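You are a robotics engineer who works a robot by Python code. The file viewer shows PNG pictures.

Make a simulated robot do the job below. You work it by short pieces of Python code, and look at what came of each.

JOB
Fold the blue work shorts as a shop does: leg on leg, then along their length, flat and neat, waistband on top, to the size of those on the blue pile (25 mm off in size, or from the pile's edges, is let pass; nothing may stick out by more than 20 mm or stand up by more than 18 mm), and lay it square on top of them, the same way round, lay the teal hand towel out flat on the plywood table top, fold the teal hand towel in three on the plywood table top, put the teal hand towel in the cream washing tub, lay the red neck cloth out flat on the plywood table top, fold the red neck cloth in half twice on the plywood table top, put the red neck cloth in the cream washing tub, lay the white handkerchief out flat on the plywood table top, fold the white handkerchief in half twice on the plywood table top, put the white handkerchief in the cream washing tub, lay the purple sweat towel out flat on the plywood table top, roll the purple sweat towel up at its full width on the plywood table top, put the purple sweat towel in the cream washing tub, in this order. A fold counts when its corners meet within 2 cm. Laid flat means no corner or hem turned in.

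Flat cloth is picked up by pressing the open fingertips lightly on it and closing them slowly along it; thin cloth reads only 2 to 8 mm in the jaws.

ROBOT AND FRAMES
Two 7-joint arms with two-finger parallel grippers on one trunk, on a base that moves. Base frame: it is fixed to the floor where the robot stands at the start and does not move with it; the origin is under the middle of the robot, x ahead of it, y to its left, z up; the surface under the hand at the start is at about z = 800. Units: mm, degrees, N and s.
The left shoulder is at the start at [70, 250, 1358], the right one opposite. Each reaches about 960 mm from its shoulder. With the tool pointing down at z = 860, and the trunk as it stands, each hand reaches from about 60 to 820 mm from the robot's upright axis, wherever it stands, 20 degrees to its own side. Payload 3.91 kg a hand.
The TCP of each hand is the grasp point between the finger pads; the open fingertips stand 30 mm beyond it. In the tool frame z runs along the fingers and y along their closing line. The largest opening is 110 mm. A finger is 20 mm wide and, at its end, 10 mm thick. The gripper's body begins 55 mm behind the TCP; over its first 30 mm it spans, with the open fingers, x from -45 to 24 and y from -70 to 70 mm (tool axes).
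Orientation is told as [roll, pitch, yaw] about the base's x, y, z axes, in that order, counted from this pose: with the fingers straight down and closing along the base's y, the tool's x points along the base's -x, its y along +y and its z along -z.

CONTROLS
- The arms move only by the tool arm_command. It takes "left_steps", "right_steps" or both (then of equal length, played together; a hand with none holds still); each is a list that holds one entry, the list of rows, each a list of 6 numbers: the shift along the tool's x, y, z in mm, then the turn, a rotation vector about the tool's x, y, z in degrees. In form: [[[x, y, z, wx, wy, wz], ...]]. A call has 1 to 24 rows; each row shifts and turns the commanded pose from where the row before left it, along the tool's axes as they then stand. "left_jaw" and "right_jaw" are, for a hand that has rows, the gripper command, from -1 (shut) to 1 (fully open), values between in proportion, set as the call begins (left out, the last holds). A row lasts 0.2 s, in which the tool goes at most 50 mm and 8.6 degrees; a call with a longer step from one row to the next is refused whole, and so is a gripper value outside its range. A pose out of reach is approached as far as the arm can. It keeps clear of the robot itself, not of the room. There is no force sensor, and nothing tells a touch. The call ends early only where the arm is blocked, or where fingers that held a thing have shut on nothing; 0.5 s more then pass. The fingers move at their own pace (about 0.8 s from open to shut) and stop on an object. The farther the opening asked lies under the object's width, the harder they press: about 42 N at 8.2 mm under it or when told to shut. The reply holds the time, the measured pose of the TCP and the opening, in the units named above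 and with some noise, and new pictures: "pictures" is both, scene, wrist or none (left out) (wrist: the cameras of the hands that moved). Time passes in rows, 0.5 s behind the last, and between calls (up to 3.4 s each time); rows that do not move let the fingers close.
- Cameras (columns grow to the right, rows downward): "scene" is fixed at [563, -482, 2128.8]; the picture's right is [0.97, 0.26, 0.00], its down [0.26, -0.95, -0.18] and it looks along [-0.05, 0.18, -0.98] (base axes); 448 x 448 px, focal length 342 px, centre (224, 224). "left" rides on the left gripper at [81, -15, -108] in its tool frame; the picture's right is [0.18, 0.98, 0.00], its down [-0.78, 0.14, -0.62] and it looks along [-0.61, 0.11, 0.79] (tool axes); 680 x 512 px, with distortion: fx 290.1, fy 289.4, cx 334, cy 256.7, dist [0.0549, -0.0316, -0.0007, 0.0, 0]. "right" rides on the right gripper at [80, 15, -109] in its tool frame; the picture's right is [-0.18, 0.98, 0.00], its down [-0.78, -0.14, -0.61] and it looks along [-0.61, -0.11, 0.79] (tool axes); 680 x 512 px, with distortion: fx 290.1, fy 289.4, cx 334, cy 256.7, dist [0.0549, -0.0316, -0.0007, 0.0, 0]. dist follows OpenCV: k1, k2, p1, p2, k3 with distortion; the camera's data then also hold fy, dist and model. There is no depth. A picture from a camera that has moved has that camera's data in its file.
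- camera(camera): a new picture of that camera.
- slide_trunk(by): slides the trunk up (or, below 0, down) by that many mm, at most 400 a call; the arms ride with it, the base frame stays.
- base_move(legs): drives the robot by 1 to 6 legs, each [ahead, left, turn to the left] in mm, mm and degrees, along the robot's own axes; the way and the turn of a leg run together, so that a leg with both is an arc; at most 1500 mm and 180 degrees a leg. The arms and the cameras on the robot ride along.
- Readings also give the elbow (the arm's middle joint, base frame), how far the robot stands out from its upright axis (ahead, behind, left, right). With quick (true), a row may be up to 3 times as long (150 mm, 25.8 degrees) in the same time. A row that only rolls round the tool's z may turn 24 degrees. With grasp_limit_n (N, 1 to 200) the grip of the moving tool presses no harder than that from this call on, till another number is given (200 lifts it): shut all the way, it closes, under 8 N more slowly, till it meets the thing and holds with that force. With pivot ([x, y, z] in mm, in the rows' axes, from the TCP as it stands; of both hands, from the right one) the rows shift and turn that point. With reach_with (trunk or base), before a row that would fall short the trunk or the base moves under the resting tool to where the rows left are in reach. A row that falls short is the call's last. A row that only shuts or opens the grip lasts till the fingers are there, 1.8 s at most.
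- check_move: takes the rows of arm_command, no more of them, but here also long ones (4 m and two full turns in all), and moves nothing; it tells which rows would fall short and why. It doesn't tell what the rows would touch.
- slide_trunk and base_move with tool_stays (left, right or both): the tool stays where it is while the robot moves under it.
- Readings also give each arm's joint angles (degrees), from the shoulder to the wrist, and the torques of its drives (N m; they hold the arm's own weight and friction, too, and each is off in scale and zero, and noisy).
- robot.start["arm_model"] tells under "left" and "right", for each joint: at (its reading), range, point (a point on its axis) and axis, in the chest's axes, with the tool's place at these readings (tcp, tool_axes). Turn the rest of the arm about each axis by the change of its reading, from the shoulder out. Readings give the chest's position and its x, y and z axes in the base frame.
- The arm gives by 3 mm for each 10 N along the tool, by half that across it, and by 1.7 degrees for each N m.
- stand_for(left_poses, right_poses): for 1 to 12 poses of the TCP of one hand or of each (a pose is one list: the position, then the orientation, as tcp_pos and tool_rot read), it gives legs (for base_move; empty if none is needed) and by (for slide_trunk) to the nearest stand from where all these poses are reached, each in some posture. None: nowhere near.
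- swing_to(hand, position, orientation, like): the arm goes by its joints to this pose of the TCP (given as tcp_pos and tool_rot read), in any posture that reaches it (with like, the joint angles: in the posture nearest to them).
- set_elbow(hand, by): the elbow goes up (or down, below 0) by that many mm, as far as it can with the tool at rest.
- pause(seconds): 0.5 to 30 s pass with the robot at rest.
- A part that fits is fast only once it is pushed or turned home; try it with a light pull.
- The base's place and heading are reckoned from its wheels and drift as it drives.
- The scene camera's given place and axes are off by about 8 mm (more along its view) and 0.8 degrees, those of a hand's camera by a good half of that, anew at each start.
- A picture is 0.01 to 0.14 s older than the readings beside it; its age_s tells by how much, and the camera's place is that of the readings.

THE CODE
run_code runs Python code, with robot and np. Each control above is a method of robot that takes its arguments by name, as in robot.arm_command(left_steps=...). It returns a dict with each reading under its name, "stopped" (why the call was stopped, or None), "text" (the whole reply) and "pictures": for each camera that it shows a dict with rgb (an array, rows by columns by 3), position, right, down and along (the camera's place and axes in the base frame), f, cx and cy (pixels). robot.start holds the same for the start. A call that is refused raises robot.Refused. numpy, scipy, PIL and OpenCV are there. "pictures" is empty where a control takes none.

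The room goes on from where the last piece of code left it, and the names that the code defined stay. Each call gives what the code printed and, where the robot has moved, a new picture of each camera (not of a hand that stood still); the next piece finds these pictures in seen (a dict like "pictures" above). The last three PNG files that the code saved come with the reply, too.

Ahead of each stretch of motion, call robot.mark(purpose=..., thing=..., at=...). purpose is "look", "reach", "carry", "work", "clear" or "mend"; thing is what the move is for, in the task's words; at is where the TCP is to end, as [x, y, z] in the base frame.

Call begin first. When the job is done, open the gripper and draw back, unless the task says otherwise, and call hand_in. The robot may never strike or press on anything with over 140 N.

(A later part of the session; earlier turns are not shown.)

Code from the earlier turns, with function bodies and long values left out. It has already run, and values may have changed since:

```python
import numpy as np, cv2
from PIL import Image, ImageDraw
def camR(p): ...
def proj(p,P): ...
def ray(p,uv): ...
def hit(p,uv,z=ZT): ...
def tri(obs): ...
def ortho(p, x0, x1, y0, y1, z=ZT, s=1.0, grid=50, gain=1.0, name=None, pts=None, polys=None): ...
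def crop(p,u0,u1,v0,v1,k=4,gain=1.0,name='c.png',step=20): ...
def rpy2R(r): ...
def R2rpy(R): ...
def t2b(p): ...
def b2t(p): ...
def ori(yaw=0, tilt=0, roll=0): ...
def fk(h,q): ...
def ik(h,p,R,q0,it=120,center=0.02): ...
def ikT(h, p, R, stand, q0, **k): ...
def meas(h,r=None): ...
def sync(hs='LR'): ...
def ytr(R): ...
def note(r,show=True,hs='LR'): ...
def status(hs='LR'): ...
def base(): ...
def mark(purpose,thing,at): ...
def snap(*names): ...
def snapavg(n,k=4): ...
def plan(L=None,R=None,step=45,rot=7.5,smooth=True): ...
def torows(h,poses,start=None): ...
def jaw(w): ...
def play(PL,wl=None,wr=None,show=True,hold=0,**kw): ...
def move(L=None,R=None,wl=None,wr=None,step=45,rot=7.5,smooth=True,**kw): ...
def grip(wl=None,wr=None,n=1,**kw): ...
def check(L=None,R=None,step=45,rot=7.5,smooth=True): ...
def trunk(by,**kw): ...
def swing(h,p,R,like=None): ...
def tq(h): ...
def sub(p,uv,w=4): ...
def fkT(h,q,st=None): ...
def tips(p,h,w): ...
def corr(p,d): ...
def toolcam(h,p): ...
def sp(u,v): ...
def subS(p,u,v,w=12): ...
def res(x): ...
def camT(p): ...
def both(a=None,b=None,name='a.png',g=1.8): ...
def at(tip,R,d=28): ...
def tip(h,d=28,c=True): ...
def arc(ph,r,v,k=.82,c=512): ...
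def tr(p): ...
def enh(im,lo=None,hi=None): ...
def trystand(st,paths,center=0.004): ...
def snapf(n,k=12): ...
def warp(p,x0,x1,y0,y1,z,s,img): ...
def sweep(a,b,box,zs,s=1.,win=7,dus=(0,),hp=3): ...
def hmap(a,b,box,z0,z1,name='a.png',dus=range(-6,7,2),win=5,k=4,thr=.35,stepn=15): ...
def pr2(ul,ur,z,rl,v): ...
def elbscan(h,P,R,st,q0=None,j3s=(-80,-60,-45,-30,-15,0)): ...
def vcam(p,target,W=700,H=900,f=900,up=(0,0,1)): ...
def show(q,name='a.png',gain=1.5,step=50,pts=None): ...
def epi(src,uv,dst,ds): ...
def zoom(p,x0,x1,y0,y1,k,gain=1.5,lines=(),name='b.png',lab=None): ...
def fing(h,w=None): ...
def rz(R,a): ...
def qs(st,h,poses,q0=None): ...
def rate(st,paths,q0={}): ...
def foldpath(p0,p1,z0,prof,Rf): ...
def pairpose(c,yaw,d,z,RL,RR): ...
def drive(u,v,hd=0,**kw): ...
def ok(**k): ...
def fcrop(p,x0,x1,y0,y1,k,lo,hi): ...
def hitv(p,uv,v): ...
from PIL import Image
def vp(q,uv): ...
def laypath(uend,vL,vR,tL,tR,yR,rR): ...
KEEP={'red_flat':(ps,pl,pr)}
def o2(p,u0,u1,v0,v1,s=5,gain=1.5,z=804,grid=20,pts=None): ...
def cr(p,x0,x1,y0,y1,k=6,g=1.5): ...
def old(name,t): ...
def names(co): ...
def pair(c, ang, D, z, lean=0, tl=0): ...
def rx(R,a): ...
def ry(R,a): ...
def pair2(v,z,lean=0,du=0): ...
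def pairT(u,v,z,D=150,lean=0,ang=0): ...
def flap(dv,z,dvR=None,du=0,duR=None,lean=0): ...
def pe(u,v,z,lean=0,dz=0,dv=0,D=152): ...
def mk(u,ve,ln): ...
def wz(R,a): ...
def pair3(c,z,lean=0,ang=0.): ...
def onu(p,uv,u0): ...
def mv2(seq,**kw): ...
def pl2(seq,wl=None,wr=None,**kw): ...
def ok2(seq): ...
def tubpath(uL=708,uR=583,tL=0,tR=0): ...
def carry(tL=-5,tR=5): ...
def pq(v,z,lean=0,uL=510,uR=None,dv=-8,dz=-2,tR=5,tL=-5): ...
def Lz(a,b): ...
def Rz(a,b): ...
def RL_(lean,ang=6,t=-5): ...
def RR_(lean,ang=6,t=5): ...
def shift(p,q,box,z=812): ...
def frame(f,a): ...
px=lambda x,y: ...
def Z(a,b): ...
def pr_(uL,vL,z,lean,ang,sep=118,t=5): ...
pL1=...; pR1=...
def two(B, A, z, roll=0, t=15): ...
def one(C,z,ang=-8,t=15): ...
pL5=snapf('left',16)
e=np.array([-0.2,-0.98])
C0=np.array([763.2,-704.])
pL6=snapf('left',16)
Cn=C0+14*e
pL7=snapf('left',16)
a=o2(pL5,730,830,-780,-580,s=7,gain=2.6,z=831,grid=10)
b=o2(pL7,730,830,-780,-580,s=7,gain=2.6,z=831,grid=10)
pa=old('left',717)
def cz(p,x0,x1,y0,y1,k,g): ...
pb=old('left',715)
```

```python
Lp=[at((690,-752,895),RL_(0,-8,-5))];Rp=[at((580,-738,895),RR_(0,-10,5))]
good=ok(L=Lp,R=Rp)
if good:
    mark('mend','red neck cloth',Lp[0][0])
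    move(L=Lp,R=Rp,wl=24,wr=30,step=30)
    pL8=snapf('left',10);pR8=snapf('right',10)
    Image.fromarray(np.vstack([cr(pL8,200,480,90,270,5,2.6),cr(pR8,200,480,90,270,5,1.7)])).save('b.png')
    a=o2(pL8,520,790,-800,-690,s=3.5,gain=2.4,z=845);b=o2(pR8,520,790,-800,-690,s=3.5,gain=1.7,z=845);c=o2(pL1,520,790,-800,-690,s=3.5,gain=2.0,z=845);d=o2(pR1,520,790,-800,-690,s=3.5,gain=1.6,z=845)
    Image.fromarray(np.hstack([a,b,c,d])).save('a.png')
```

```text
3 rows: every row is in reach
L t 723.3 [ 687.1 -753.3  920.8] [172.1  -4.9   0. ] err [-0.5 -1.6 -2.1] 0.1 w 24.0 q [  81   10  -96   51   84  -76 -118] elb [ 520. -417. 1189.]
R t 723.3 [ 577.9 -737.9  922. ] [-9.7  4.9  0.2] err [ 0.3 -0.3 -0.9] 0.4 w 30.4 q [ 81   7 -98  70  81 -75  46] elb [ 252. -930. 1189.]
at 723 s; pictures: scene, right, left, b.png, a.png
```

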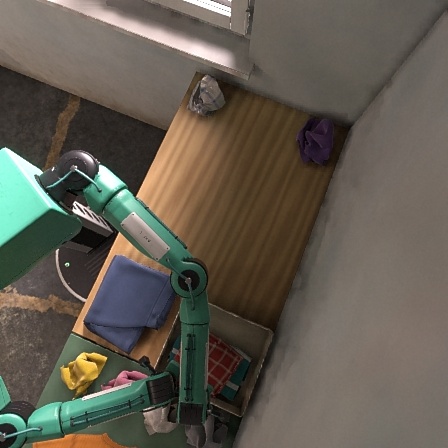

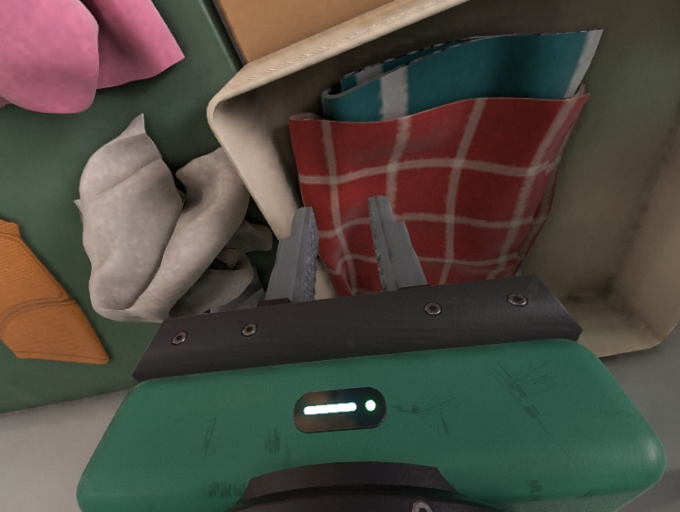

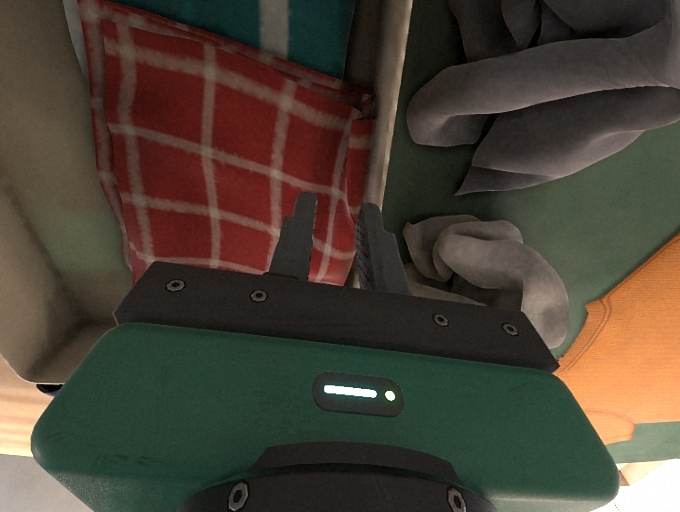

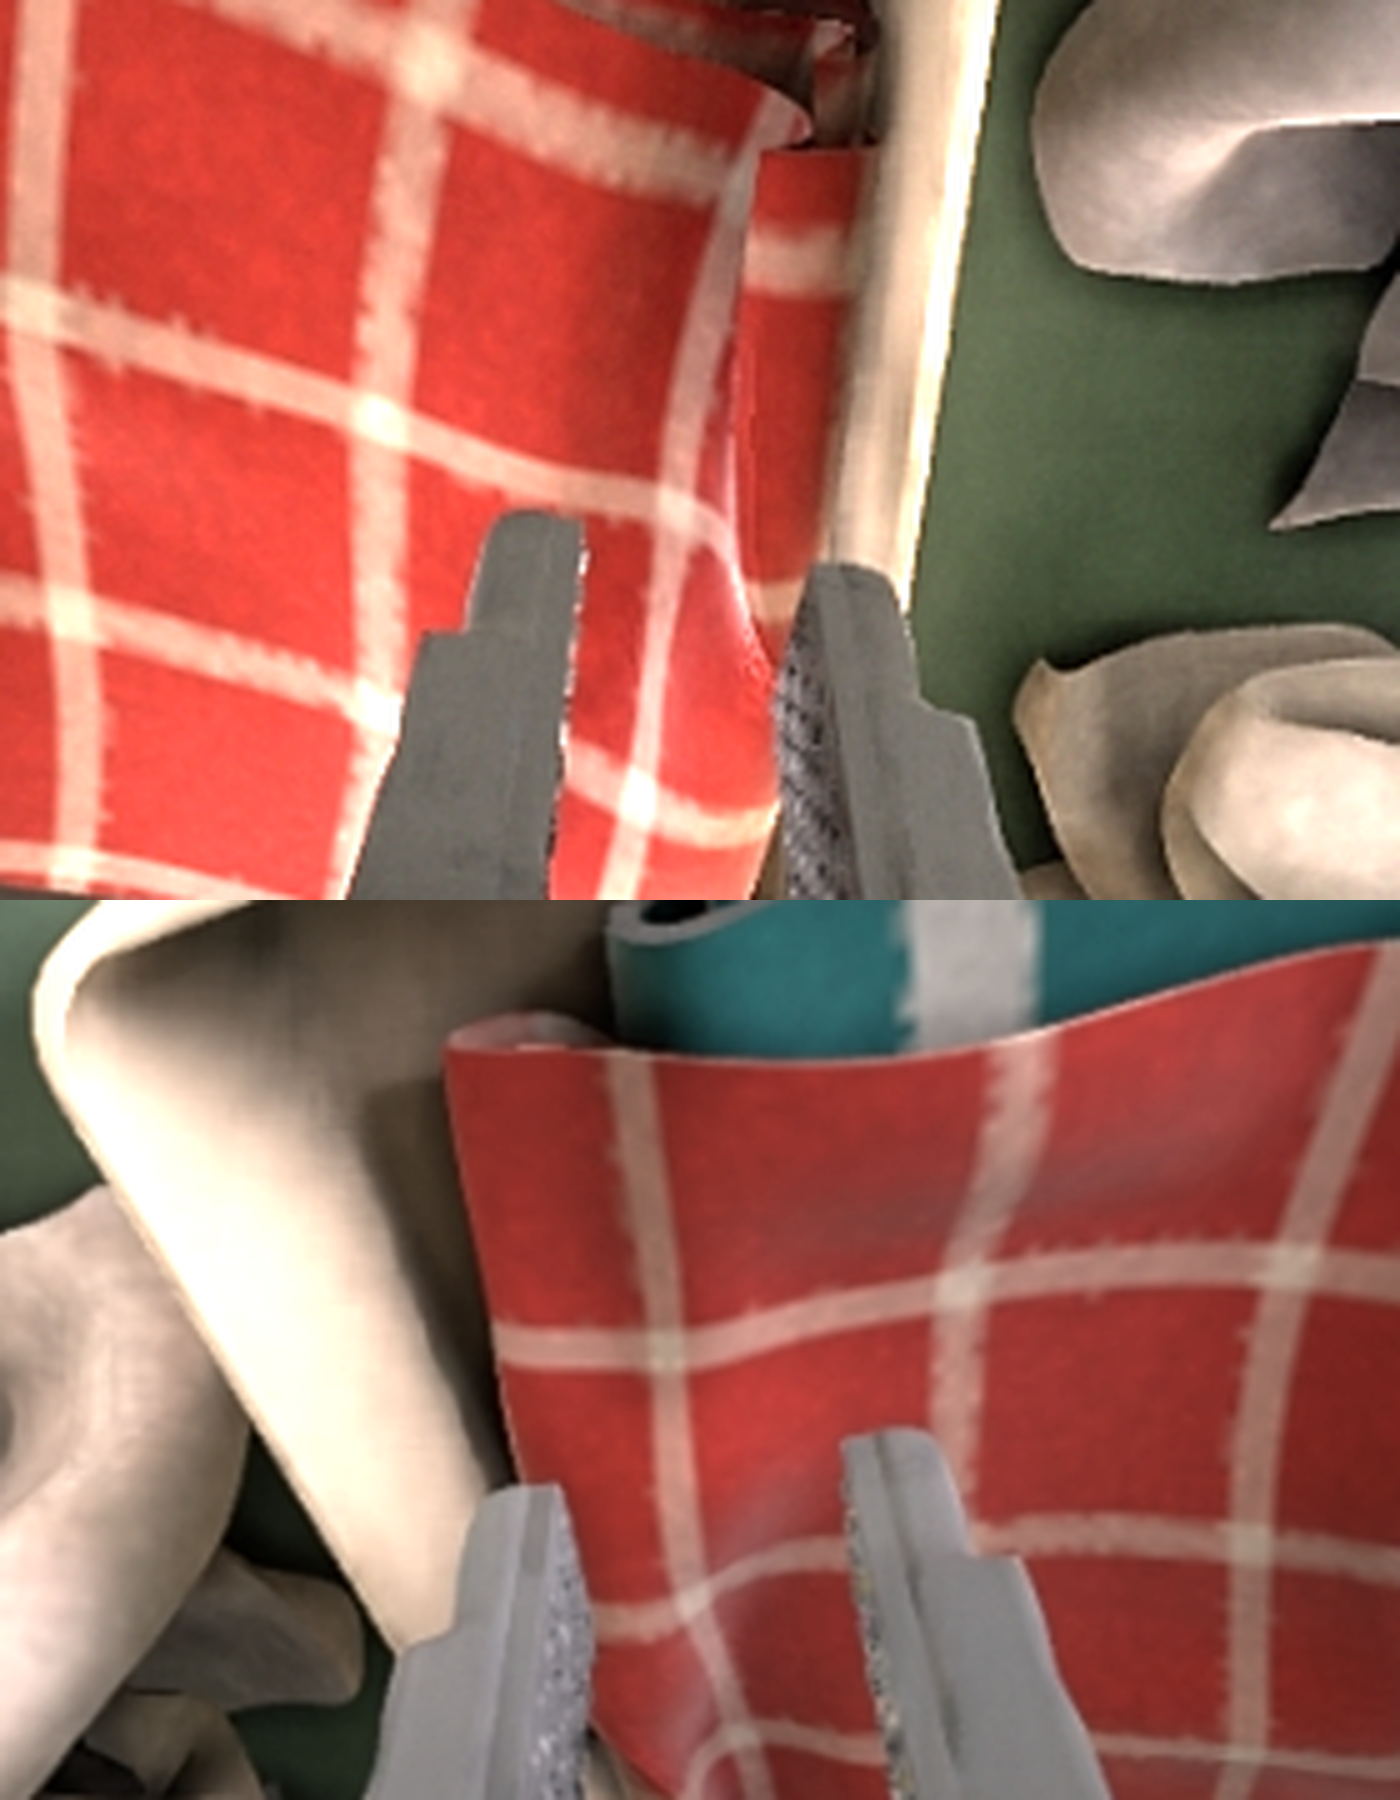

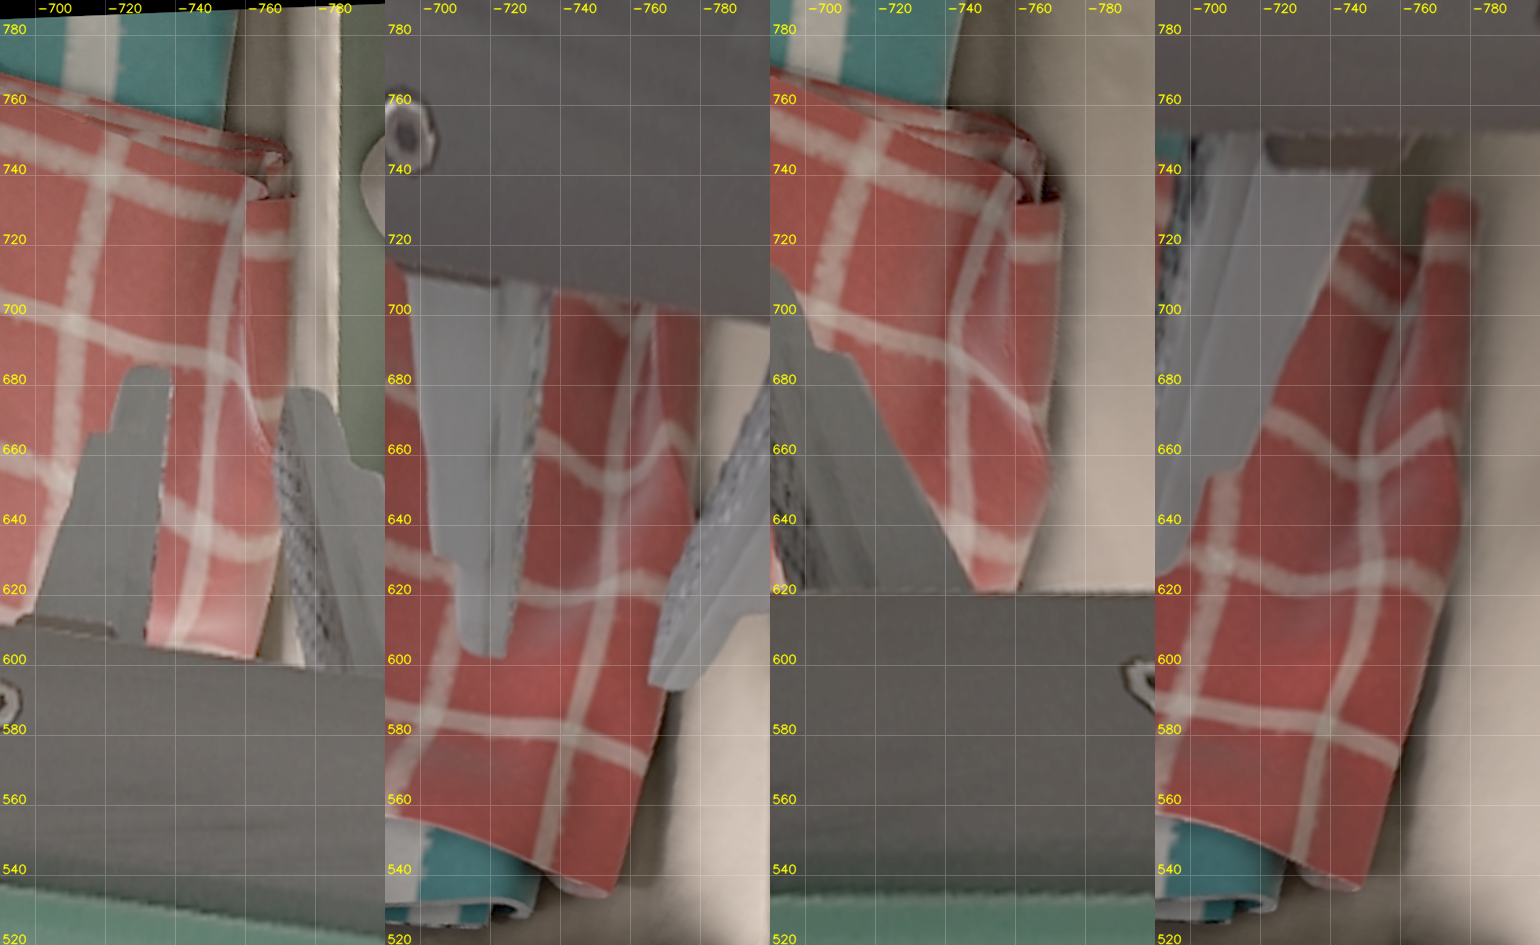

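```python
import inspect
status()
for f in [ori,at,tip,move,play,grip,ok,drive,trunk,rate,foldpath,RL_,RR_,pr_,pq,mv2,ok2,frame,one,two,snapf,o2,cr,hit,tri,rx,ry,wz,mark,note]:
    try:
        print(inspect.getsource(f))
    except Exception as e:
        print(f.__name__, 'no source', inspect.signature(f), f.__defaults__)
```

```text
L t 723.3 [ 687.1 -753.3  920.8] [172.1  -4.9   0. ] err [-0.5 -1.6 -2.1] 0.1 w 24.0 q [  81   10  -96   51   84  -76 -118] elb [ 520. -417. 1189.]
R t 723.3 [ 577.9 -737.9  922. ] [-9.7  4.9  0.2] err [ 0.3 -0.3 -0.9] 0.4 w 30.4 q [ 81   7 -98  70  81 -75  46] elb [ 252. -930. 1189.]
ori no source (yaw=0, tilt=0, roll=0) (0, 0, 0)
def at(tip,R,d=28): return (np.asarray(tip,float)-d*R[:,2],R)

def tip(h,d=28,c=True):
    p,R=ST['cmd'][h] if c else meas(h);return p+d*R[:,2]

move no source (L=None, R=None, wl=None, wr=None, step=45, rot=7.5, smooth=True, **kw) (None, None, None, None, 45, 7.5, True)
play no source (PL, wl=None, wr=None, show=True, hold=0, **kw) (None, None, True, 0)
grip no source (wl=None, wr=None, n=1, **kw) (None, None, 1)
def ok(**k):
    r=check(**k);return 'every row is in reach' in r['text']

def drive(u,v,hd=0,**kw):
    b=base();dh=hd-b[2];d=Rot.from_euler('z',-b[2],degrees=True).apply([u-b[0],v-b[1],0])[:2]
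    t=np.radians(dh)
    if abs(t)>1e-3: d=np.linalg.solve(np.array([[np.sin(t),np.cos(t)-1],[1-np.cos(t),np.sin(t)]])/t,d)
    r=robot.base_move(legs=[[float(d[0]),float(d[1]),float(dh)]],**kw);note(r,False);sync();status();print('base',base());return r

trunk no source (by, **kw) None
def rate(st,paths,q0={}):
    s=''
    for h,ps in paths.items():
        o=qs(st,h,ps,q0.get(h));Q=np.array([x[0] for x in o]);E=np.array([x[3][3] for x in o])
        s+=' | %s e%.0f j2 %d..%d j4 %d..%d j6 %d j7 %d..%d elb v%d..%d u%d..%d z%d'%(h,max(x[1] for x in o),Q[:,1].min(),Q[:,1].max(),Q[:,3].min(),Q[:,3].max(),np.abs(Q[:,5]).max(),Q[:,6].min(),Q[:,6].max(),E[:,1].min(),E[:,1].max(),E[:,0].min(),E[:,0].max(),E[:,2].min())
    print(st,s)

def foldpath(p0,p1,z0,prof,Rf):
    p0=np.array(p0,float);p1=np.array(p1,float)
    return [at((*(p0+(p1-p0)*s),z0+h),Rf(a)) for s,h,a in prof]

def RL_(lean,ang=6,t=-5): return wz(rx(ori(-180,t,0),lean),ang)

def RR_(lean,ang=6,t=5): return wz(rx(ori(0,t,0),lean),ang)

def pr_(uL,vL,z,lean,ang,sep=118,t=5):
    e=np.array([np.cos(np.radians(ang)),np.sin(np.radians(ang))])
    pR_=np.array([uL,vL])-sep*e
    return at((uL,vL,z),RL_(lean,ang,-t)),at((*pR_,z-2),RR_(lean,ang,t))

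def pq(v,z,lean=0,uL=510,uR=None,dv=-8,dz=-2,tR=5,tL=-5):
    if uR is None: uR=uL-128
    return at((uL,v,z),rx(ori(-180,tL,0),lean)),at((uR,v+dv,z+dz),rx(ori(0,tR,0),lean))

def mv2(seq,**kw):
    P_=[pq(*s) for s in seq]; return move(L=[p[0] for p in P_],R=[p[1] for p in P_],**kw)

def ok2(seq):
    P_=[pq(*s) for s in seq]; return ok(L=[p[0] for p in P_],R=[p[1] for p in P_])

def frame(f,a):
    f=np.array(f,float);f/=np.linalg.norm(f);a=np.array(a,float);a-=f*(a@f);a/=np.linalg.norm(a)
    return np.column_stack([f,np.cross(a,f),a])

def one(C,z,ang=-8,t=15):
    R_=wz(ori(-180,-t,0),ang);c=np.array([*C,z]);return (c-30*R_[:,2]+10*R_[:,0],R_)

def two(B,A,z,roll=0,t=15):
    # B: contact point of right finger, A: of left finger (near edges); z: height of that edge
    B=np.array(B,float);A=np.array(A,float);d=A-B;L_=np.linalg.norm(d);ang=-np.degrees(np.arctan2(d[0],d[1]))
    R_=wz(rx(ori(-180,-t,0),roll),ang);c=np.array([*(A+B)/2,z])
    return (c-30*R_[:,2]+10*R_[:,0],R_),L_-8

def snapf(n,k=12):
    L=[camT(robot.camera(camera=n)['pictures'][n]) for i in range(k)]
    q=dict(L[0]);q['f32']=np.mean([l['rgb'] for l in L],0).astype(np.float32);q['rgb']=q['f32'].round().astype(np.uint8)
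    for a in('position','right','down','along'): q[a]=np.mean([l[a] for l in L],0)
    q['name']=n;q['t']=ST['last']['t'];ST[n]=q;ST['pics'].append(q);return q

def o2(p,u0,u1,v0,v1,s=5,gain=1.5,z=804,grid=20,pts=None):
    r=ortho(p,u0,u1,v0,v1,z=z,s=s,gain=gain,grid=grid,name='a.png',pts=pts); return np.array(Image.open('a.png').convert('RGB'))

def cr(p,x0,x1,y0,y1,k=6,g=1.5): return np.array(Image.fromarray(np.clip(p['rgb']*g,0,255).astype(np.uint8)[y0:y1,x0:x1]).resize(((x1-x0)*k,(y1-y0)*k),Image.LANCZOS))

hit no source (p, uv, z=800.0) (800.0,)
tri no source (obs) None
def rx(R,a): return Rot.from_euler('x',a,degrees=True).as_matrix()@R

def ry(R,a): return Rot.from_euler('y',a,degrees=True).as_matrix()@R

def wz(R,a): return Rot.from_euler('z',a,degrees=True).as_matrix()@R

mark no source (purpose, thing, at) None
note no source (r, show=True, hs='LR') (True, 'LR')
at 723 s; pictures: none, as the robot has not moved
```

```python
ps=snapf('scene');pl=snapf('left');pr=snapf('right')
Image.fromarray(ps['rgb']).resize((1120,1120),Image.LANCZOS).save('s.png')
Image.fromarray(np.clip(pl['rgb']*1.3,0,255).astype(np.uint8)).resize((1360,1024),Image.LANCZOS).save('l.png')
Image.fromarray(np.clip(pr['rgb']*1.3,0,255).astype(np.uint8)).resize((1360,1024),Image.LANCZOS).save('r.png')
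print(list(KEEP.keys()))
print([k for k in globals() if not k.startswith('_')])
```

```text
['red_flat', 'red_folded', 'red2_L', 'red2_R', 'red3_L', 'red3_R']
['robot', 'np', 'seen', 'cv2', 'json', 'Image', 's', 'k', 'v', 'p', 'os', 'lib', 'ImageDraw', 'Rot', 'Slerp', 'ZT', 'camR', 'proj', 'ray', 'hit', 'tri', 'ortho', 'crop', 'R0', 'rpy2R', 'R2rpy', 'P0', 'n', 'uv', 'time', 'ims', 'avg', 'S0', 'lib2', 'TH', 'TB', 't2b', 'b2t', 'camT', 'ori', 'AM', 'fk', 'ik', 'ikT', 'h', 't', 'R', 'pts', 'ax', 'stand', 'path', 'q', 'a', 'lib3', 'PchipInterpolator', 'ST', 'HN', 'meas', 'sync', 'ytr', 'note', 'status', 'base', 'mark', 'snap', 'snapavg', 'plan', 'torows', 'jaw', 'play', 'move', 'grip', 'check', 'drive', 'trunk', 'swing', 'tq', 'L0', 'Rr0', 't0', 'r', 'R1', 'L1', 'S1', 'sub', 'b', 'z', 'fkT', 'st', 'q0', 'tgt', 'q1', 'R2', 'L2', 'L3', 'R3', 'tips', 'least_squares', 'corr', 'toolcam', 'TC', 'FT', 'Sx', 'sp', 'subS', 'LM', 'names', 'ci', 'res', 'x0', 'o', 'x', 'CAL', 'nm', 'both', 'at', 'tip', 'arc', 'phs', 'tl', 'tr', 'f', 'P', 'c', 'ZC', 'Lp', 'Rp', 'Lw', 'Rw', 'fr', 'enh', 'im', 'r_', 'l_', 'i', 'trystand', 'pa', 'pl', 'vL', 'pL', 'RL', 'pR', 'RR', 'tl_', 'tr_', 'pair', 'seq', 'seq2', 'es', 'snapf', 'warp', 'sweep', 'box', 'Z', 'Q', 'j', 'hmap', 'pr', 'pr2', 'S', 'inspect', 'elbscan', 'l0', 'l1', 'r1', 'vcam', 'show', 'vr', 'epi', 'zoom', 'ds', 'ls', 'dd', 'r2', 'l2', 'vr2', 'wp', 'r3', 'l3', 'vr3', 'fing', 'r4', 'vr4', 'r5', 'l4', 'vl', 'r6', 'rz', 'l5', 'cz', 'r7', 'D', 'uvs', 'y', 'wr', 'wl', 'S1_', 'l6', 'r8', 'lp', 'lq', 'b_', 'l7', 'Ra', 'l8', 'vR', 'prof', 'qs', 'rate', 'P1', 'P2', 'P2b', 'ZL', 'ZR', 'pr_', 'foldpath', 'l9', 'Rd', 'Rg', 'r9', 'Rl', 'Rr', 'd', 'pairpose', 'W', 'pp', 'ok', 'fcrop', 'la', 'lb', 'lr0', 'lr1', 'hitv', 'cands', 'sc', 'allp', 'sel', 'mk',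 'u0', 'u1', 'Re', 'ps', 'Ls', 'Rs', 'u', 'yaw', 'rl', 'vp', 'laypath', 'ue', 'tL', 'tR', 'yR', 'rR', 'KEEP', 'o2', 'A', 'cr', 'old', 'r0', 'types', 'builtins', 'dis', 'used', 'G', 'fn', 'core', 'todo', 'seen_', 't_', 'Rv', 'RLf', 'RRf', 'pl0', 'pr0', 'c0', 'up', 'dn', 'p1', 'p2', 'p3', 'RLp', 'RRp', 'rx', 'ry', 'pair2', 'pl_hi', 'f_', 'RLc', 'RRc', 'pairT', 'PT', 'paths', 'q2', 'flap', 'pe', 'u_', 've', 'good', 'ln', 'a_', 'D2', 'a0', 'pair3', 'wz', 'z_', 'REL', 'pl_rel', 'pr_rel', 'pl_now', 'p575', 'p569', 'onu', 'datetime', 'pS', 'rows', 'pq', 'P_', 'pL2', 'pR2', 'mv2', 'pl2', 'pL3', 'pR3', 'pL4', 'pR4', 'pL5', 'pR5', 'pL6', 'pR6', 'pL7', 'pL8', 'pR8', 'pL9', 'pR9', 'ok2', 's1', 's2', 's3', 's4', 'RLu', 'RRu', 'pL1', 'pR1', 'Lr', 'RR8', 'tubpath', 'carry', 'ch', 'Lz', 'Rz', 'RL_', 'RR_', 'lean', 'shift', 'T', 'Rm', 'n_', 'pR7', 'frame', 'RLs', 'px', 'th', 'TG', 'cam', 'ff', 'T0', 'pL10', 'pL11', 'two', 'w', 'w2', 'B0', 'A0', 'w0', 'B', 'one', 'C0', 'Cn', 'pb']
at 723 s; pictures: s.png, l.png, r.png
```

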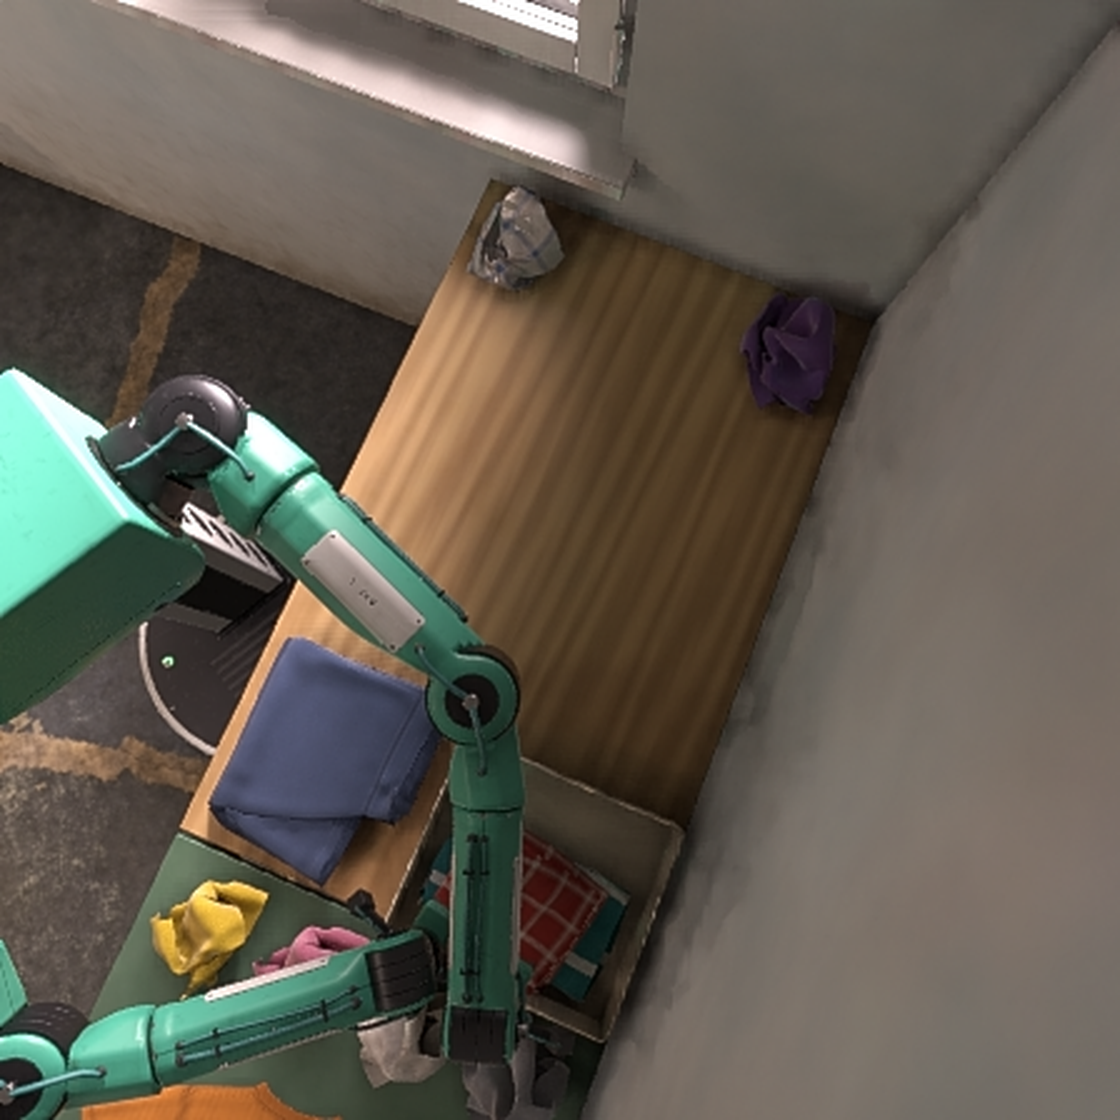

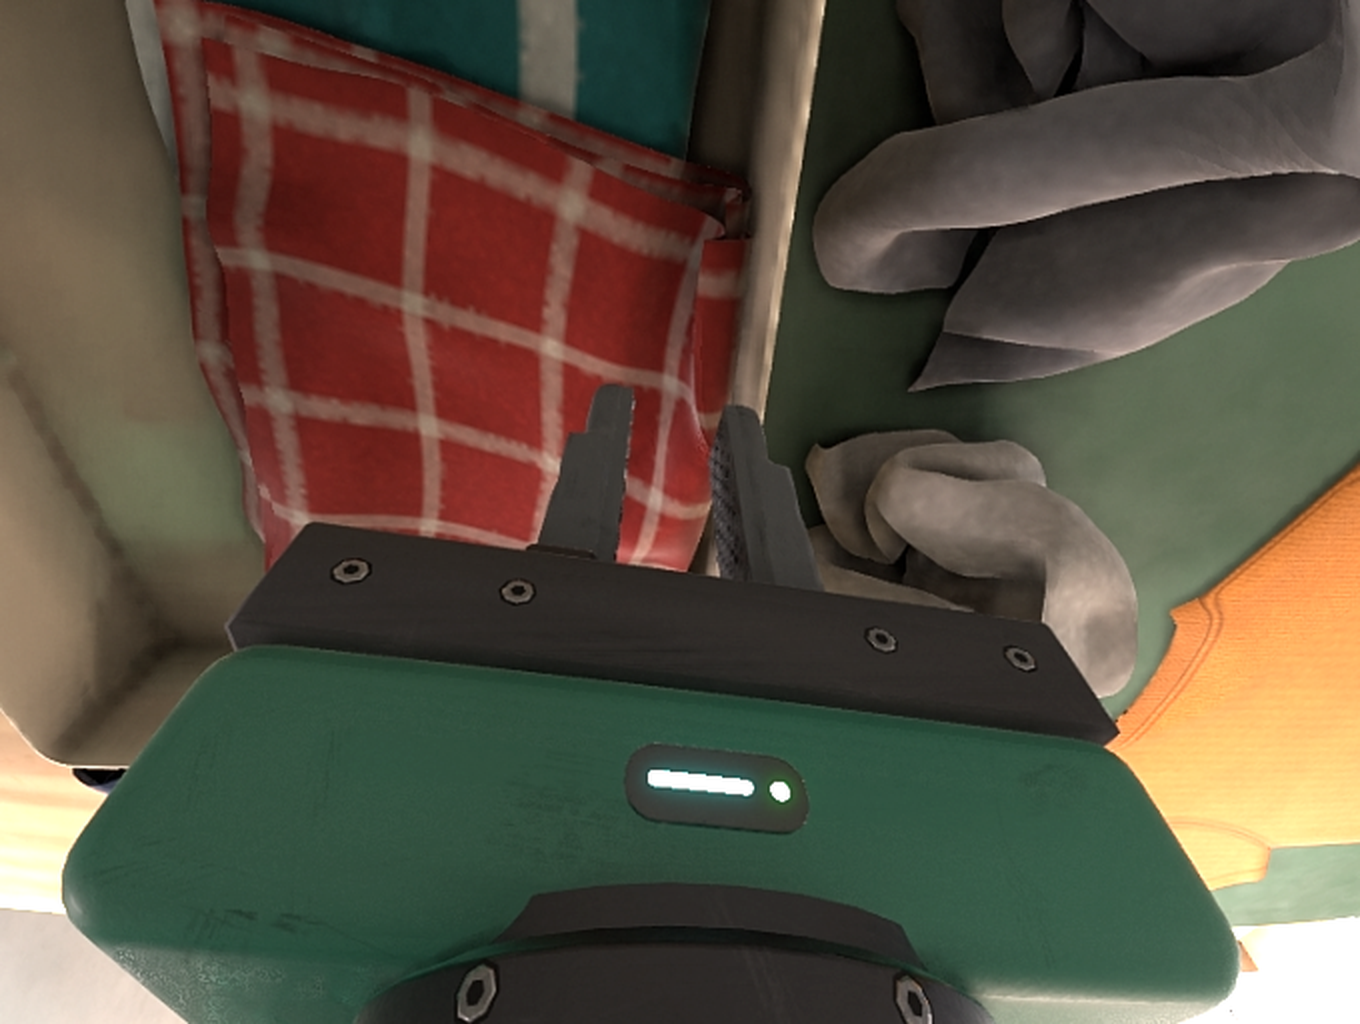

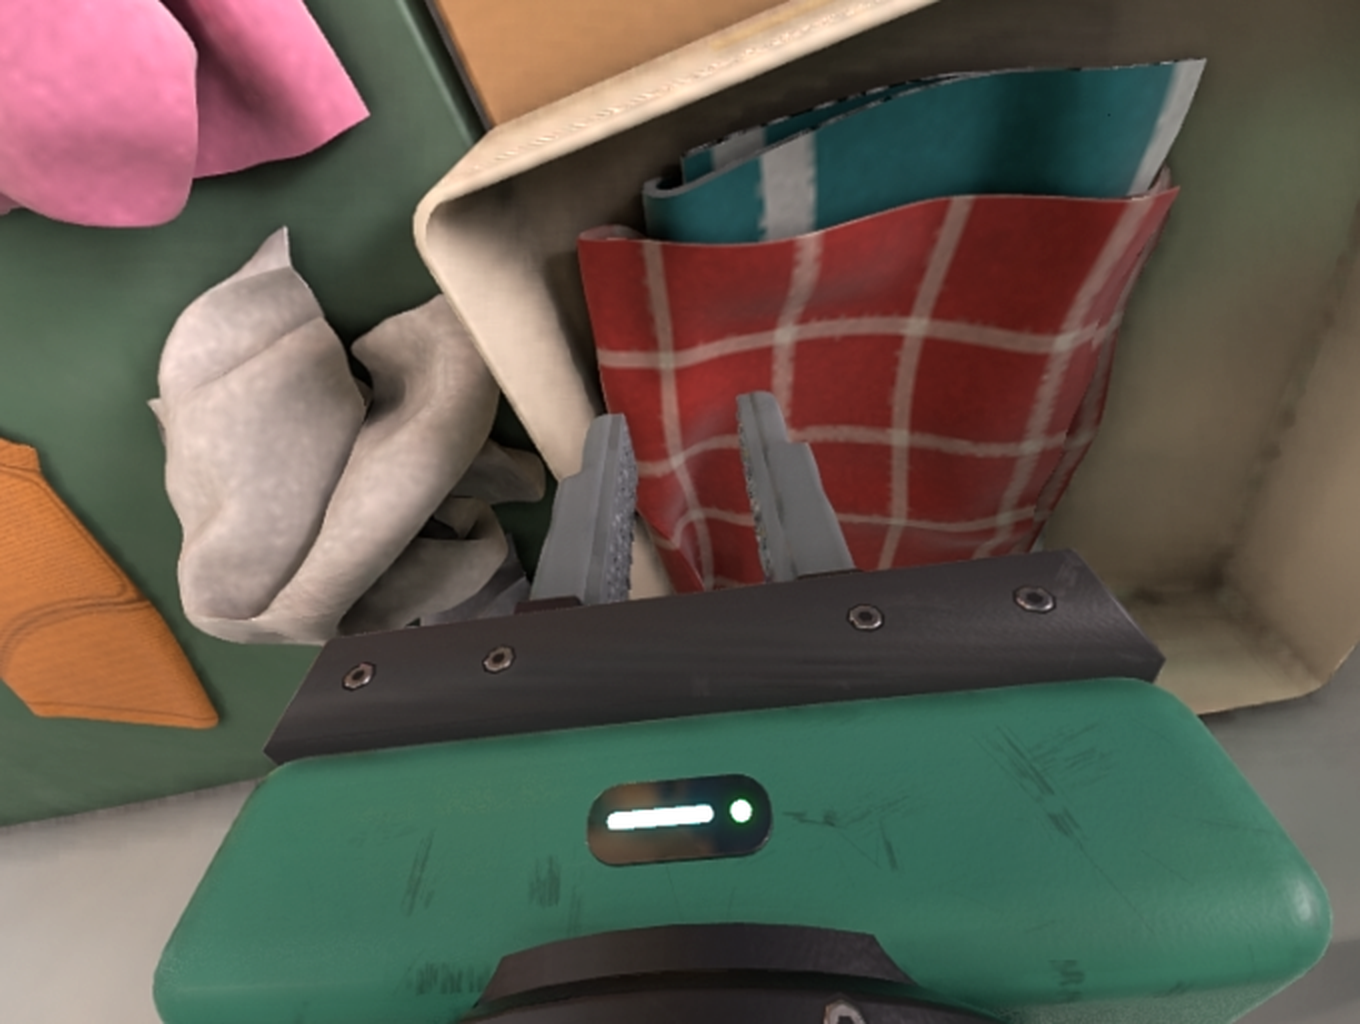

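```python
def sheet(name,ts,fn,cols=4,box=(140,540,20,320),k=1,g=1.4):
    ims=[]
    for t_ in ts:
        p=old(name,t_);im=Image.fromarray(np.clip(p['rgb']*g,0,255).astype(np.uint8)[box[2]:box[3],box[0]:box[1]])
        if k!=1: im=im.resize((int(im.width*k),int(im.height*k)),Image.LANCZOS)
        ImageDraw.Draw(im).text((4,4),'%s %.0f'%(name,p['t']),fill=(255,255,0));ims.append(np.array(im))
    while len(ims)%cols: ims.append(ims[0]*0)
    Image.fromarray(np.vstack([np.hstack(ims[i:i+cols]) for i in range(0,len(ims),cols)])).save(fn)
sheet('left',[485,489,492,494,498,499,502,505,512,519,520,522,524,526,529,533],'a.png')
sheet('left',[536,539,541,549,556,558,561,564,567,570,576,578,582,584,587,589],'b.png')
sheet('left',[594,595,596,597,599,600,603,605,608,610,614,619,627,630,634,636],'c.png')
```

```text
at 723 s; pictures: a.png, b.png, c.png
```

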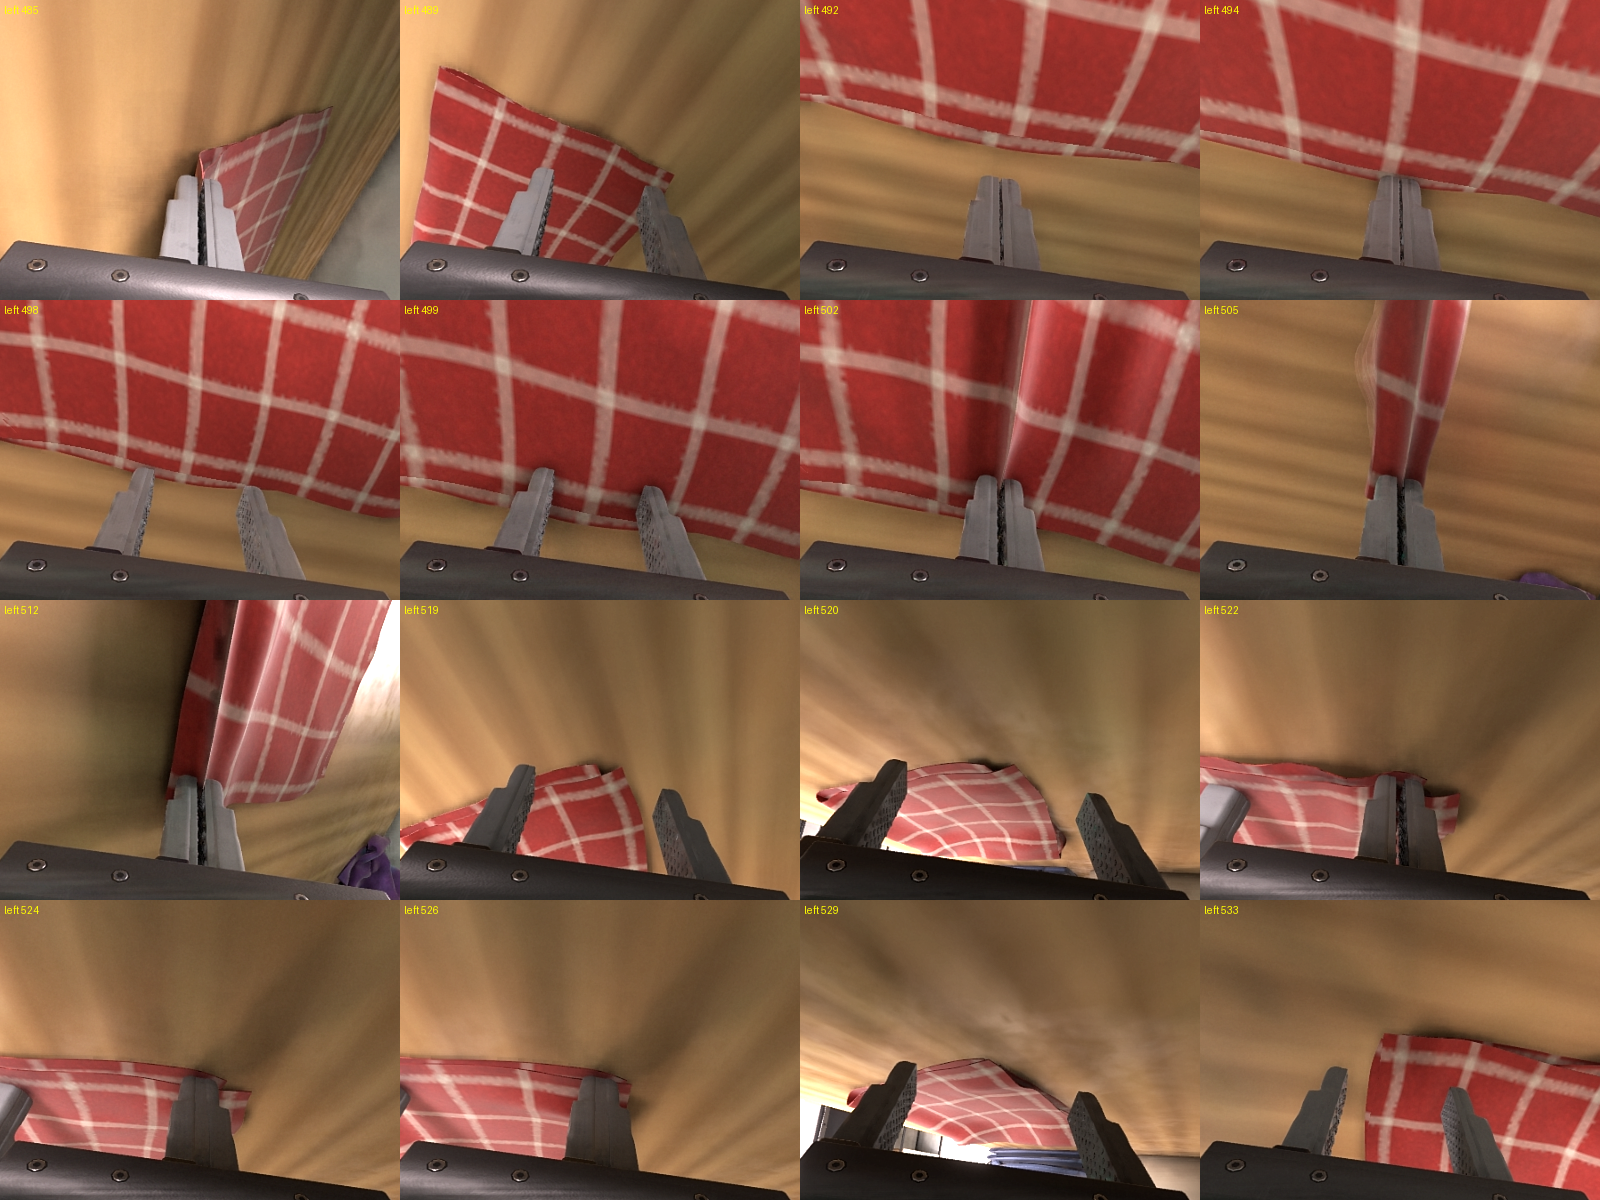

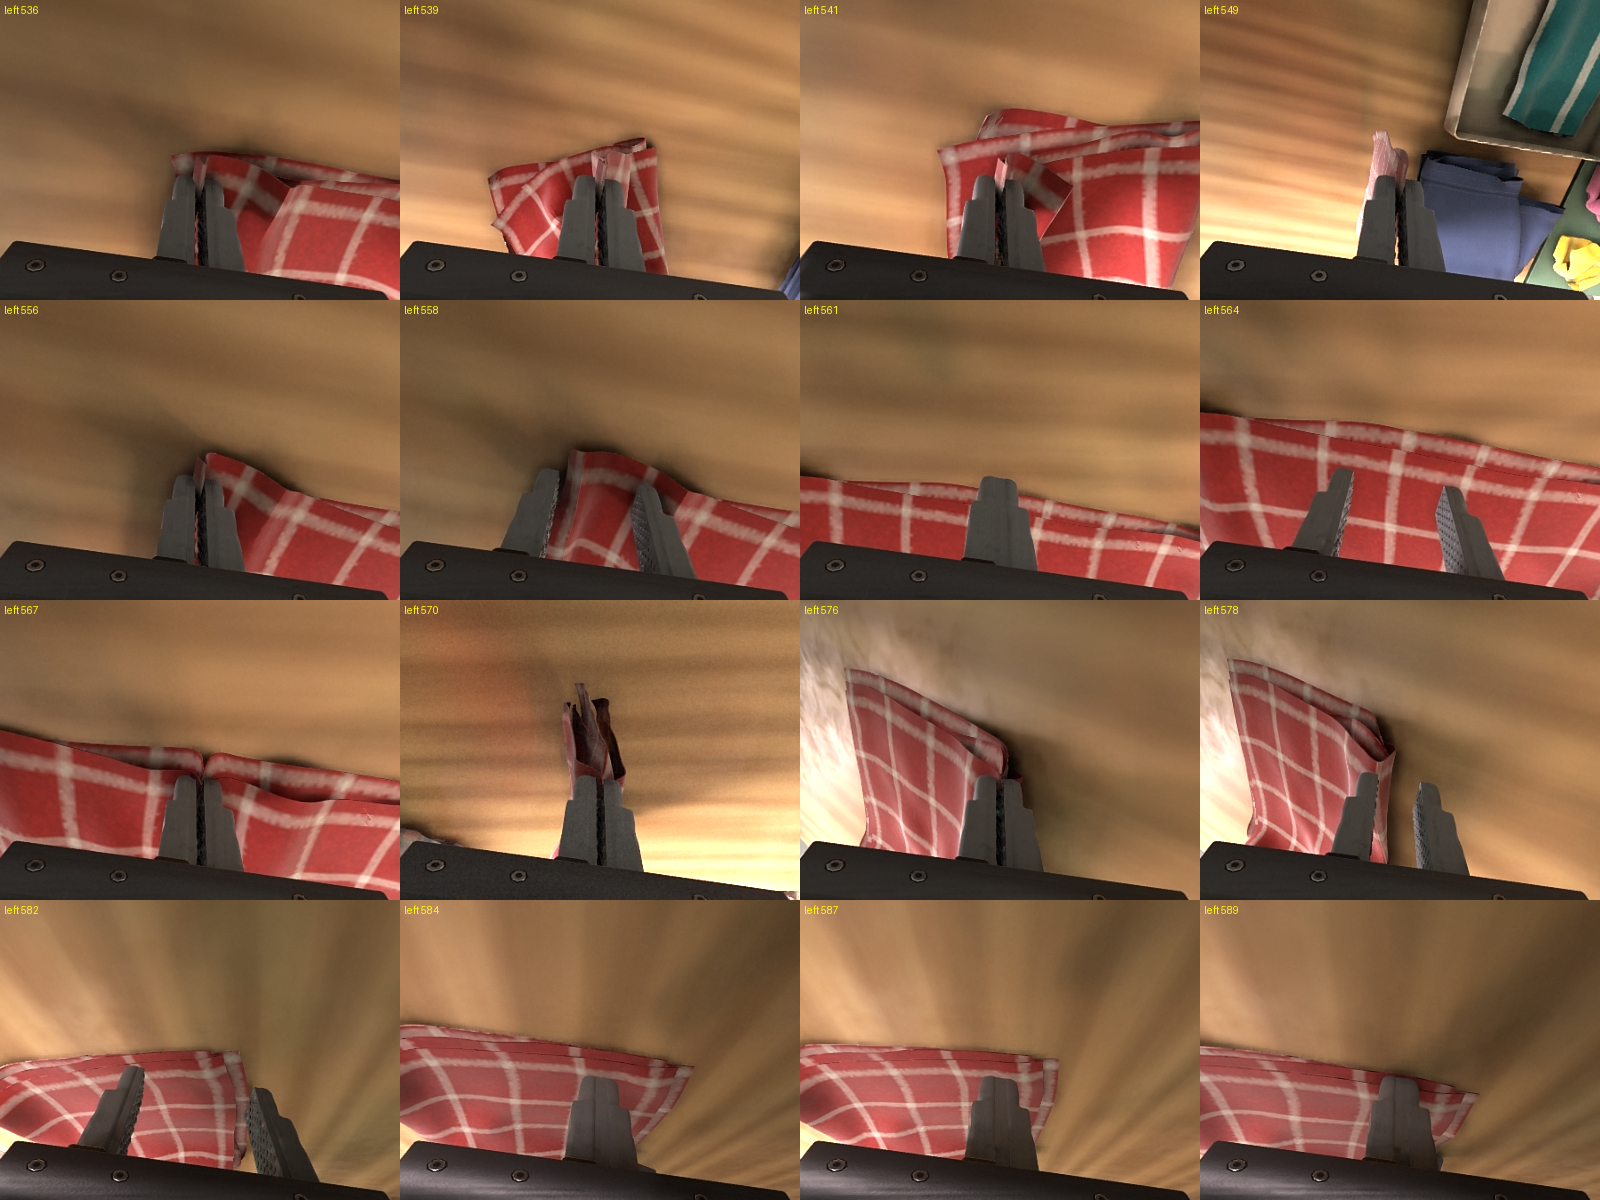

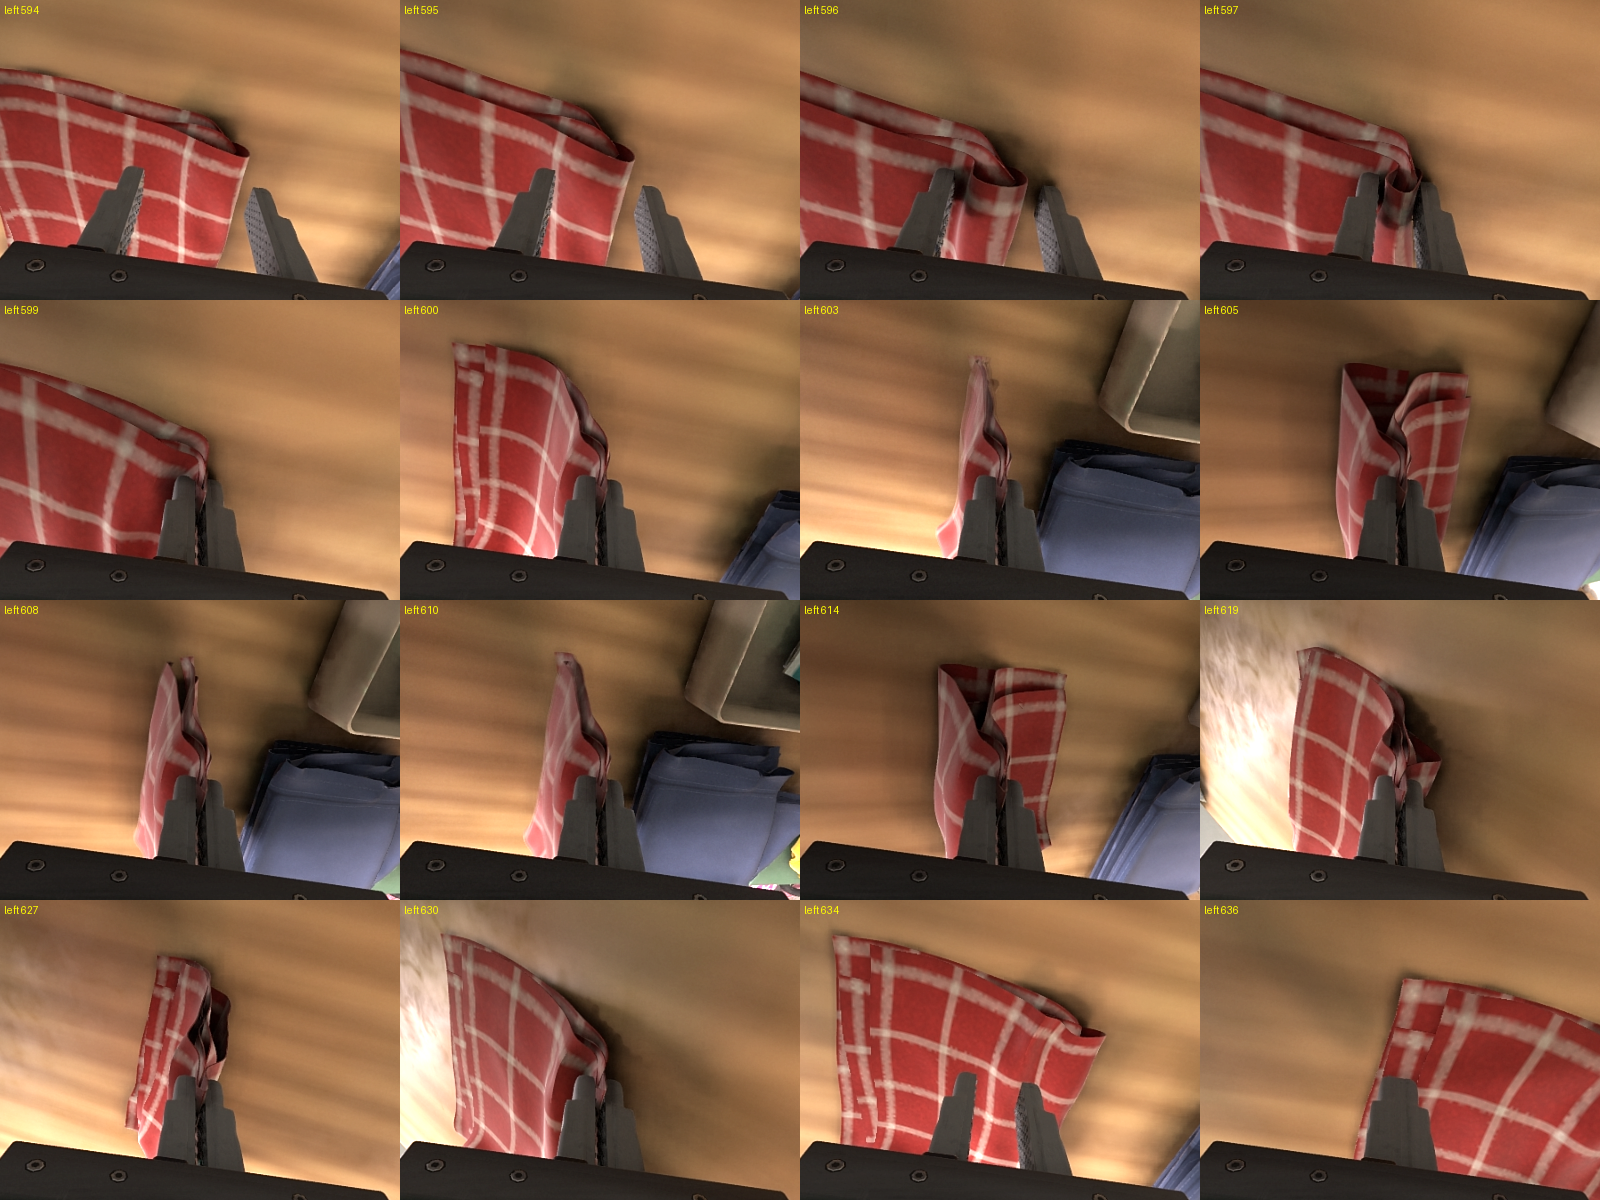

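```python
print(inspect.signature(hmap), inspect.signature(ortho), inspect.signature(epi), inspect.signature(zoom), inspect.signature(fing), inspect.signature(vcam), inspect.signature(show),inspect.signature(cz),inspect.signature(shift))
for t_ in (688,696,700,705,723):
    p=old('right',t_);print(t_,p['position'].round(0),p['along'].round(2))
a=o2(pr,510,690,-800,-640,s=5,z=843,gain=1.5);b=o2(old('right',705),510,690,-800,-640,s=5,z=843,gain=1.5)
Image.fromarray(np.hstack([a,b])).save('a.png')
sheet('right',[688,696,700,705],'b.png',cols=2,box=(0,680,0,400),k=1.3,g=1.3)
```

```text
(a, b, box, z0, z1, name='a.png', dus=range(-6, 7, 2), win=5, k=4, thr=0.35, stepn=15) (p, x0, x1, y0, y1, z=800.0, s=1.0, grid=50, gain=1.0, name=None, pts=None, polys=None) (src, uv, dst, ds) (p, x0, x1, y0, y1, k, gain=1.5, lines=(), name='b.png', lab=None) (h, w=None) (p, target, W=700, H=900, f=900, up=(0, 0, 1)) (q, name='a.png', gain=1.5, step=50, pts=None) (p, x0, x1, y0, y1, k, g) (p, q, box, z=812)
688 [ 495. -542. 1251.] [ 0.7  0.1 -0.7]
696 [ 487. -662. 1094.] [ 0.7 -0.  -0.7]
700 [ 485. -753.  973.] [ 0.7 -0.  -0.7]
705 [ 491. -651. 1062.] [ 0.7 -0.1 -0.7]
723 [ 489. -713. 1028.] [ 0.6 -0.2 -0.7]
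at 723 s; pictures: a.png, b.png
```

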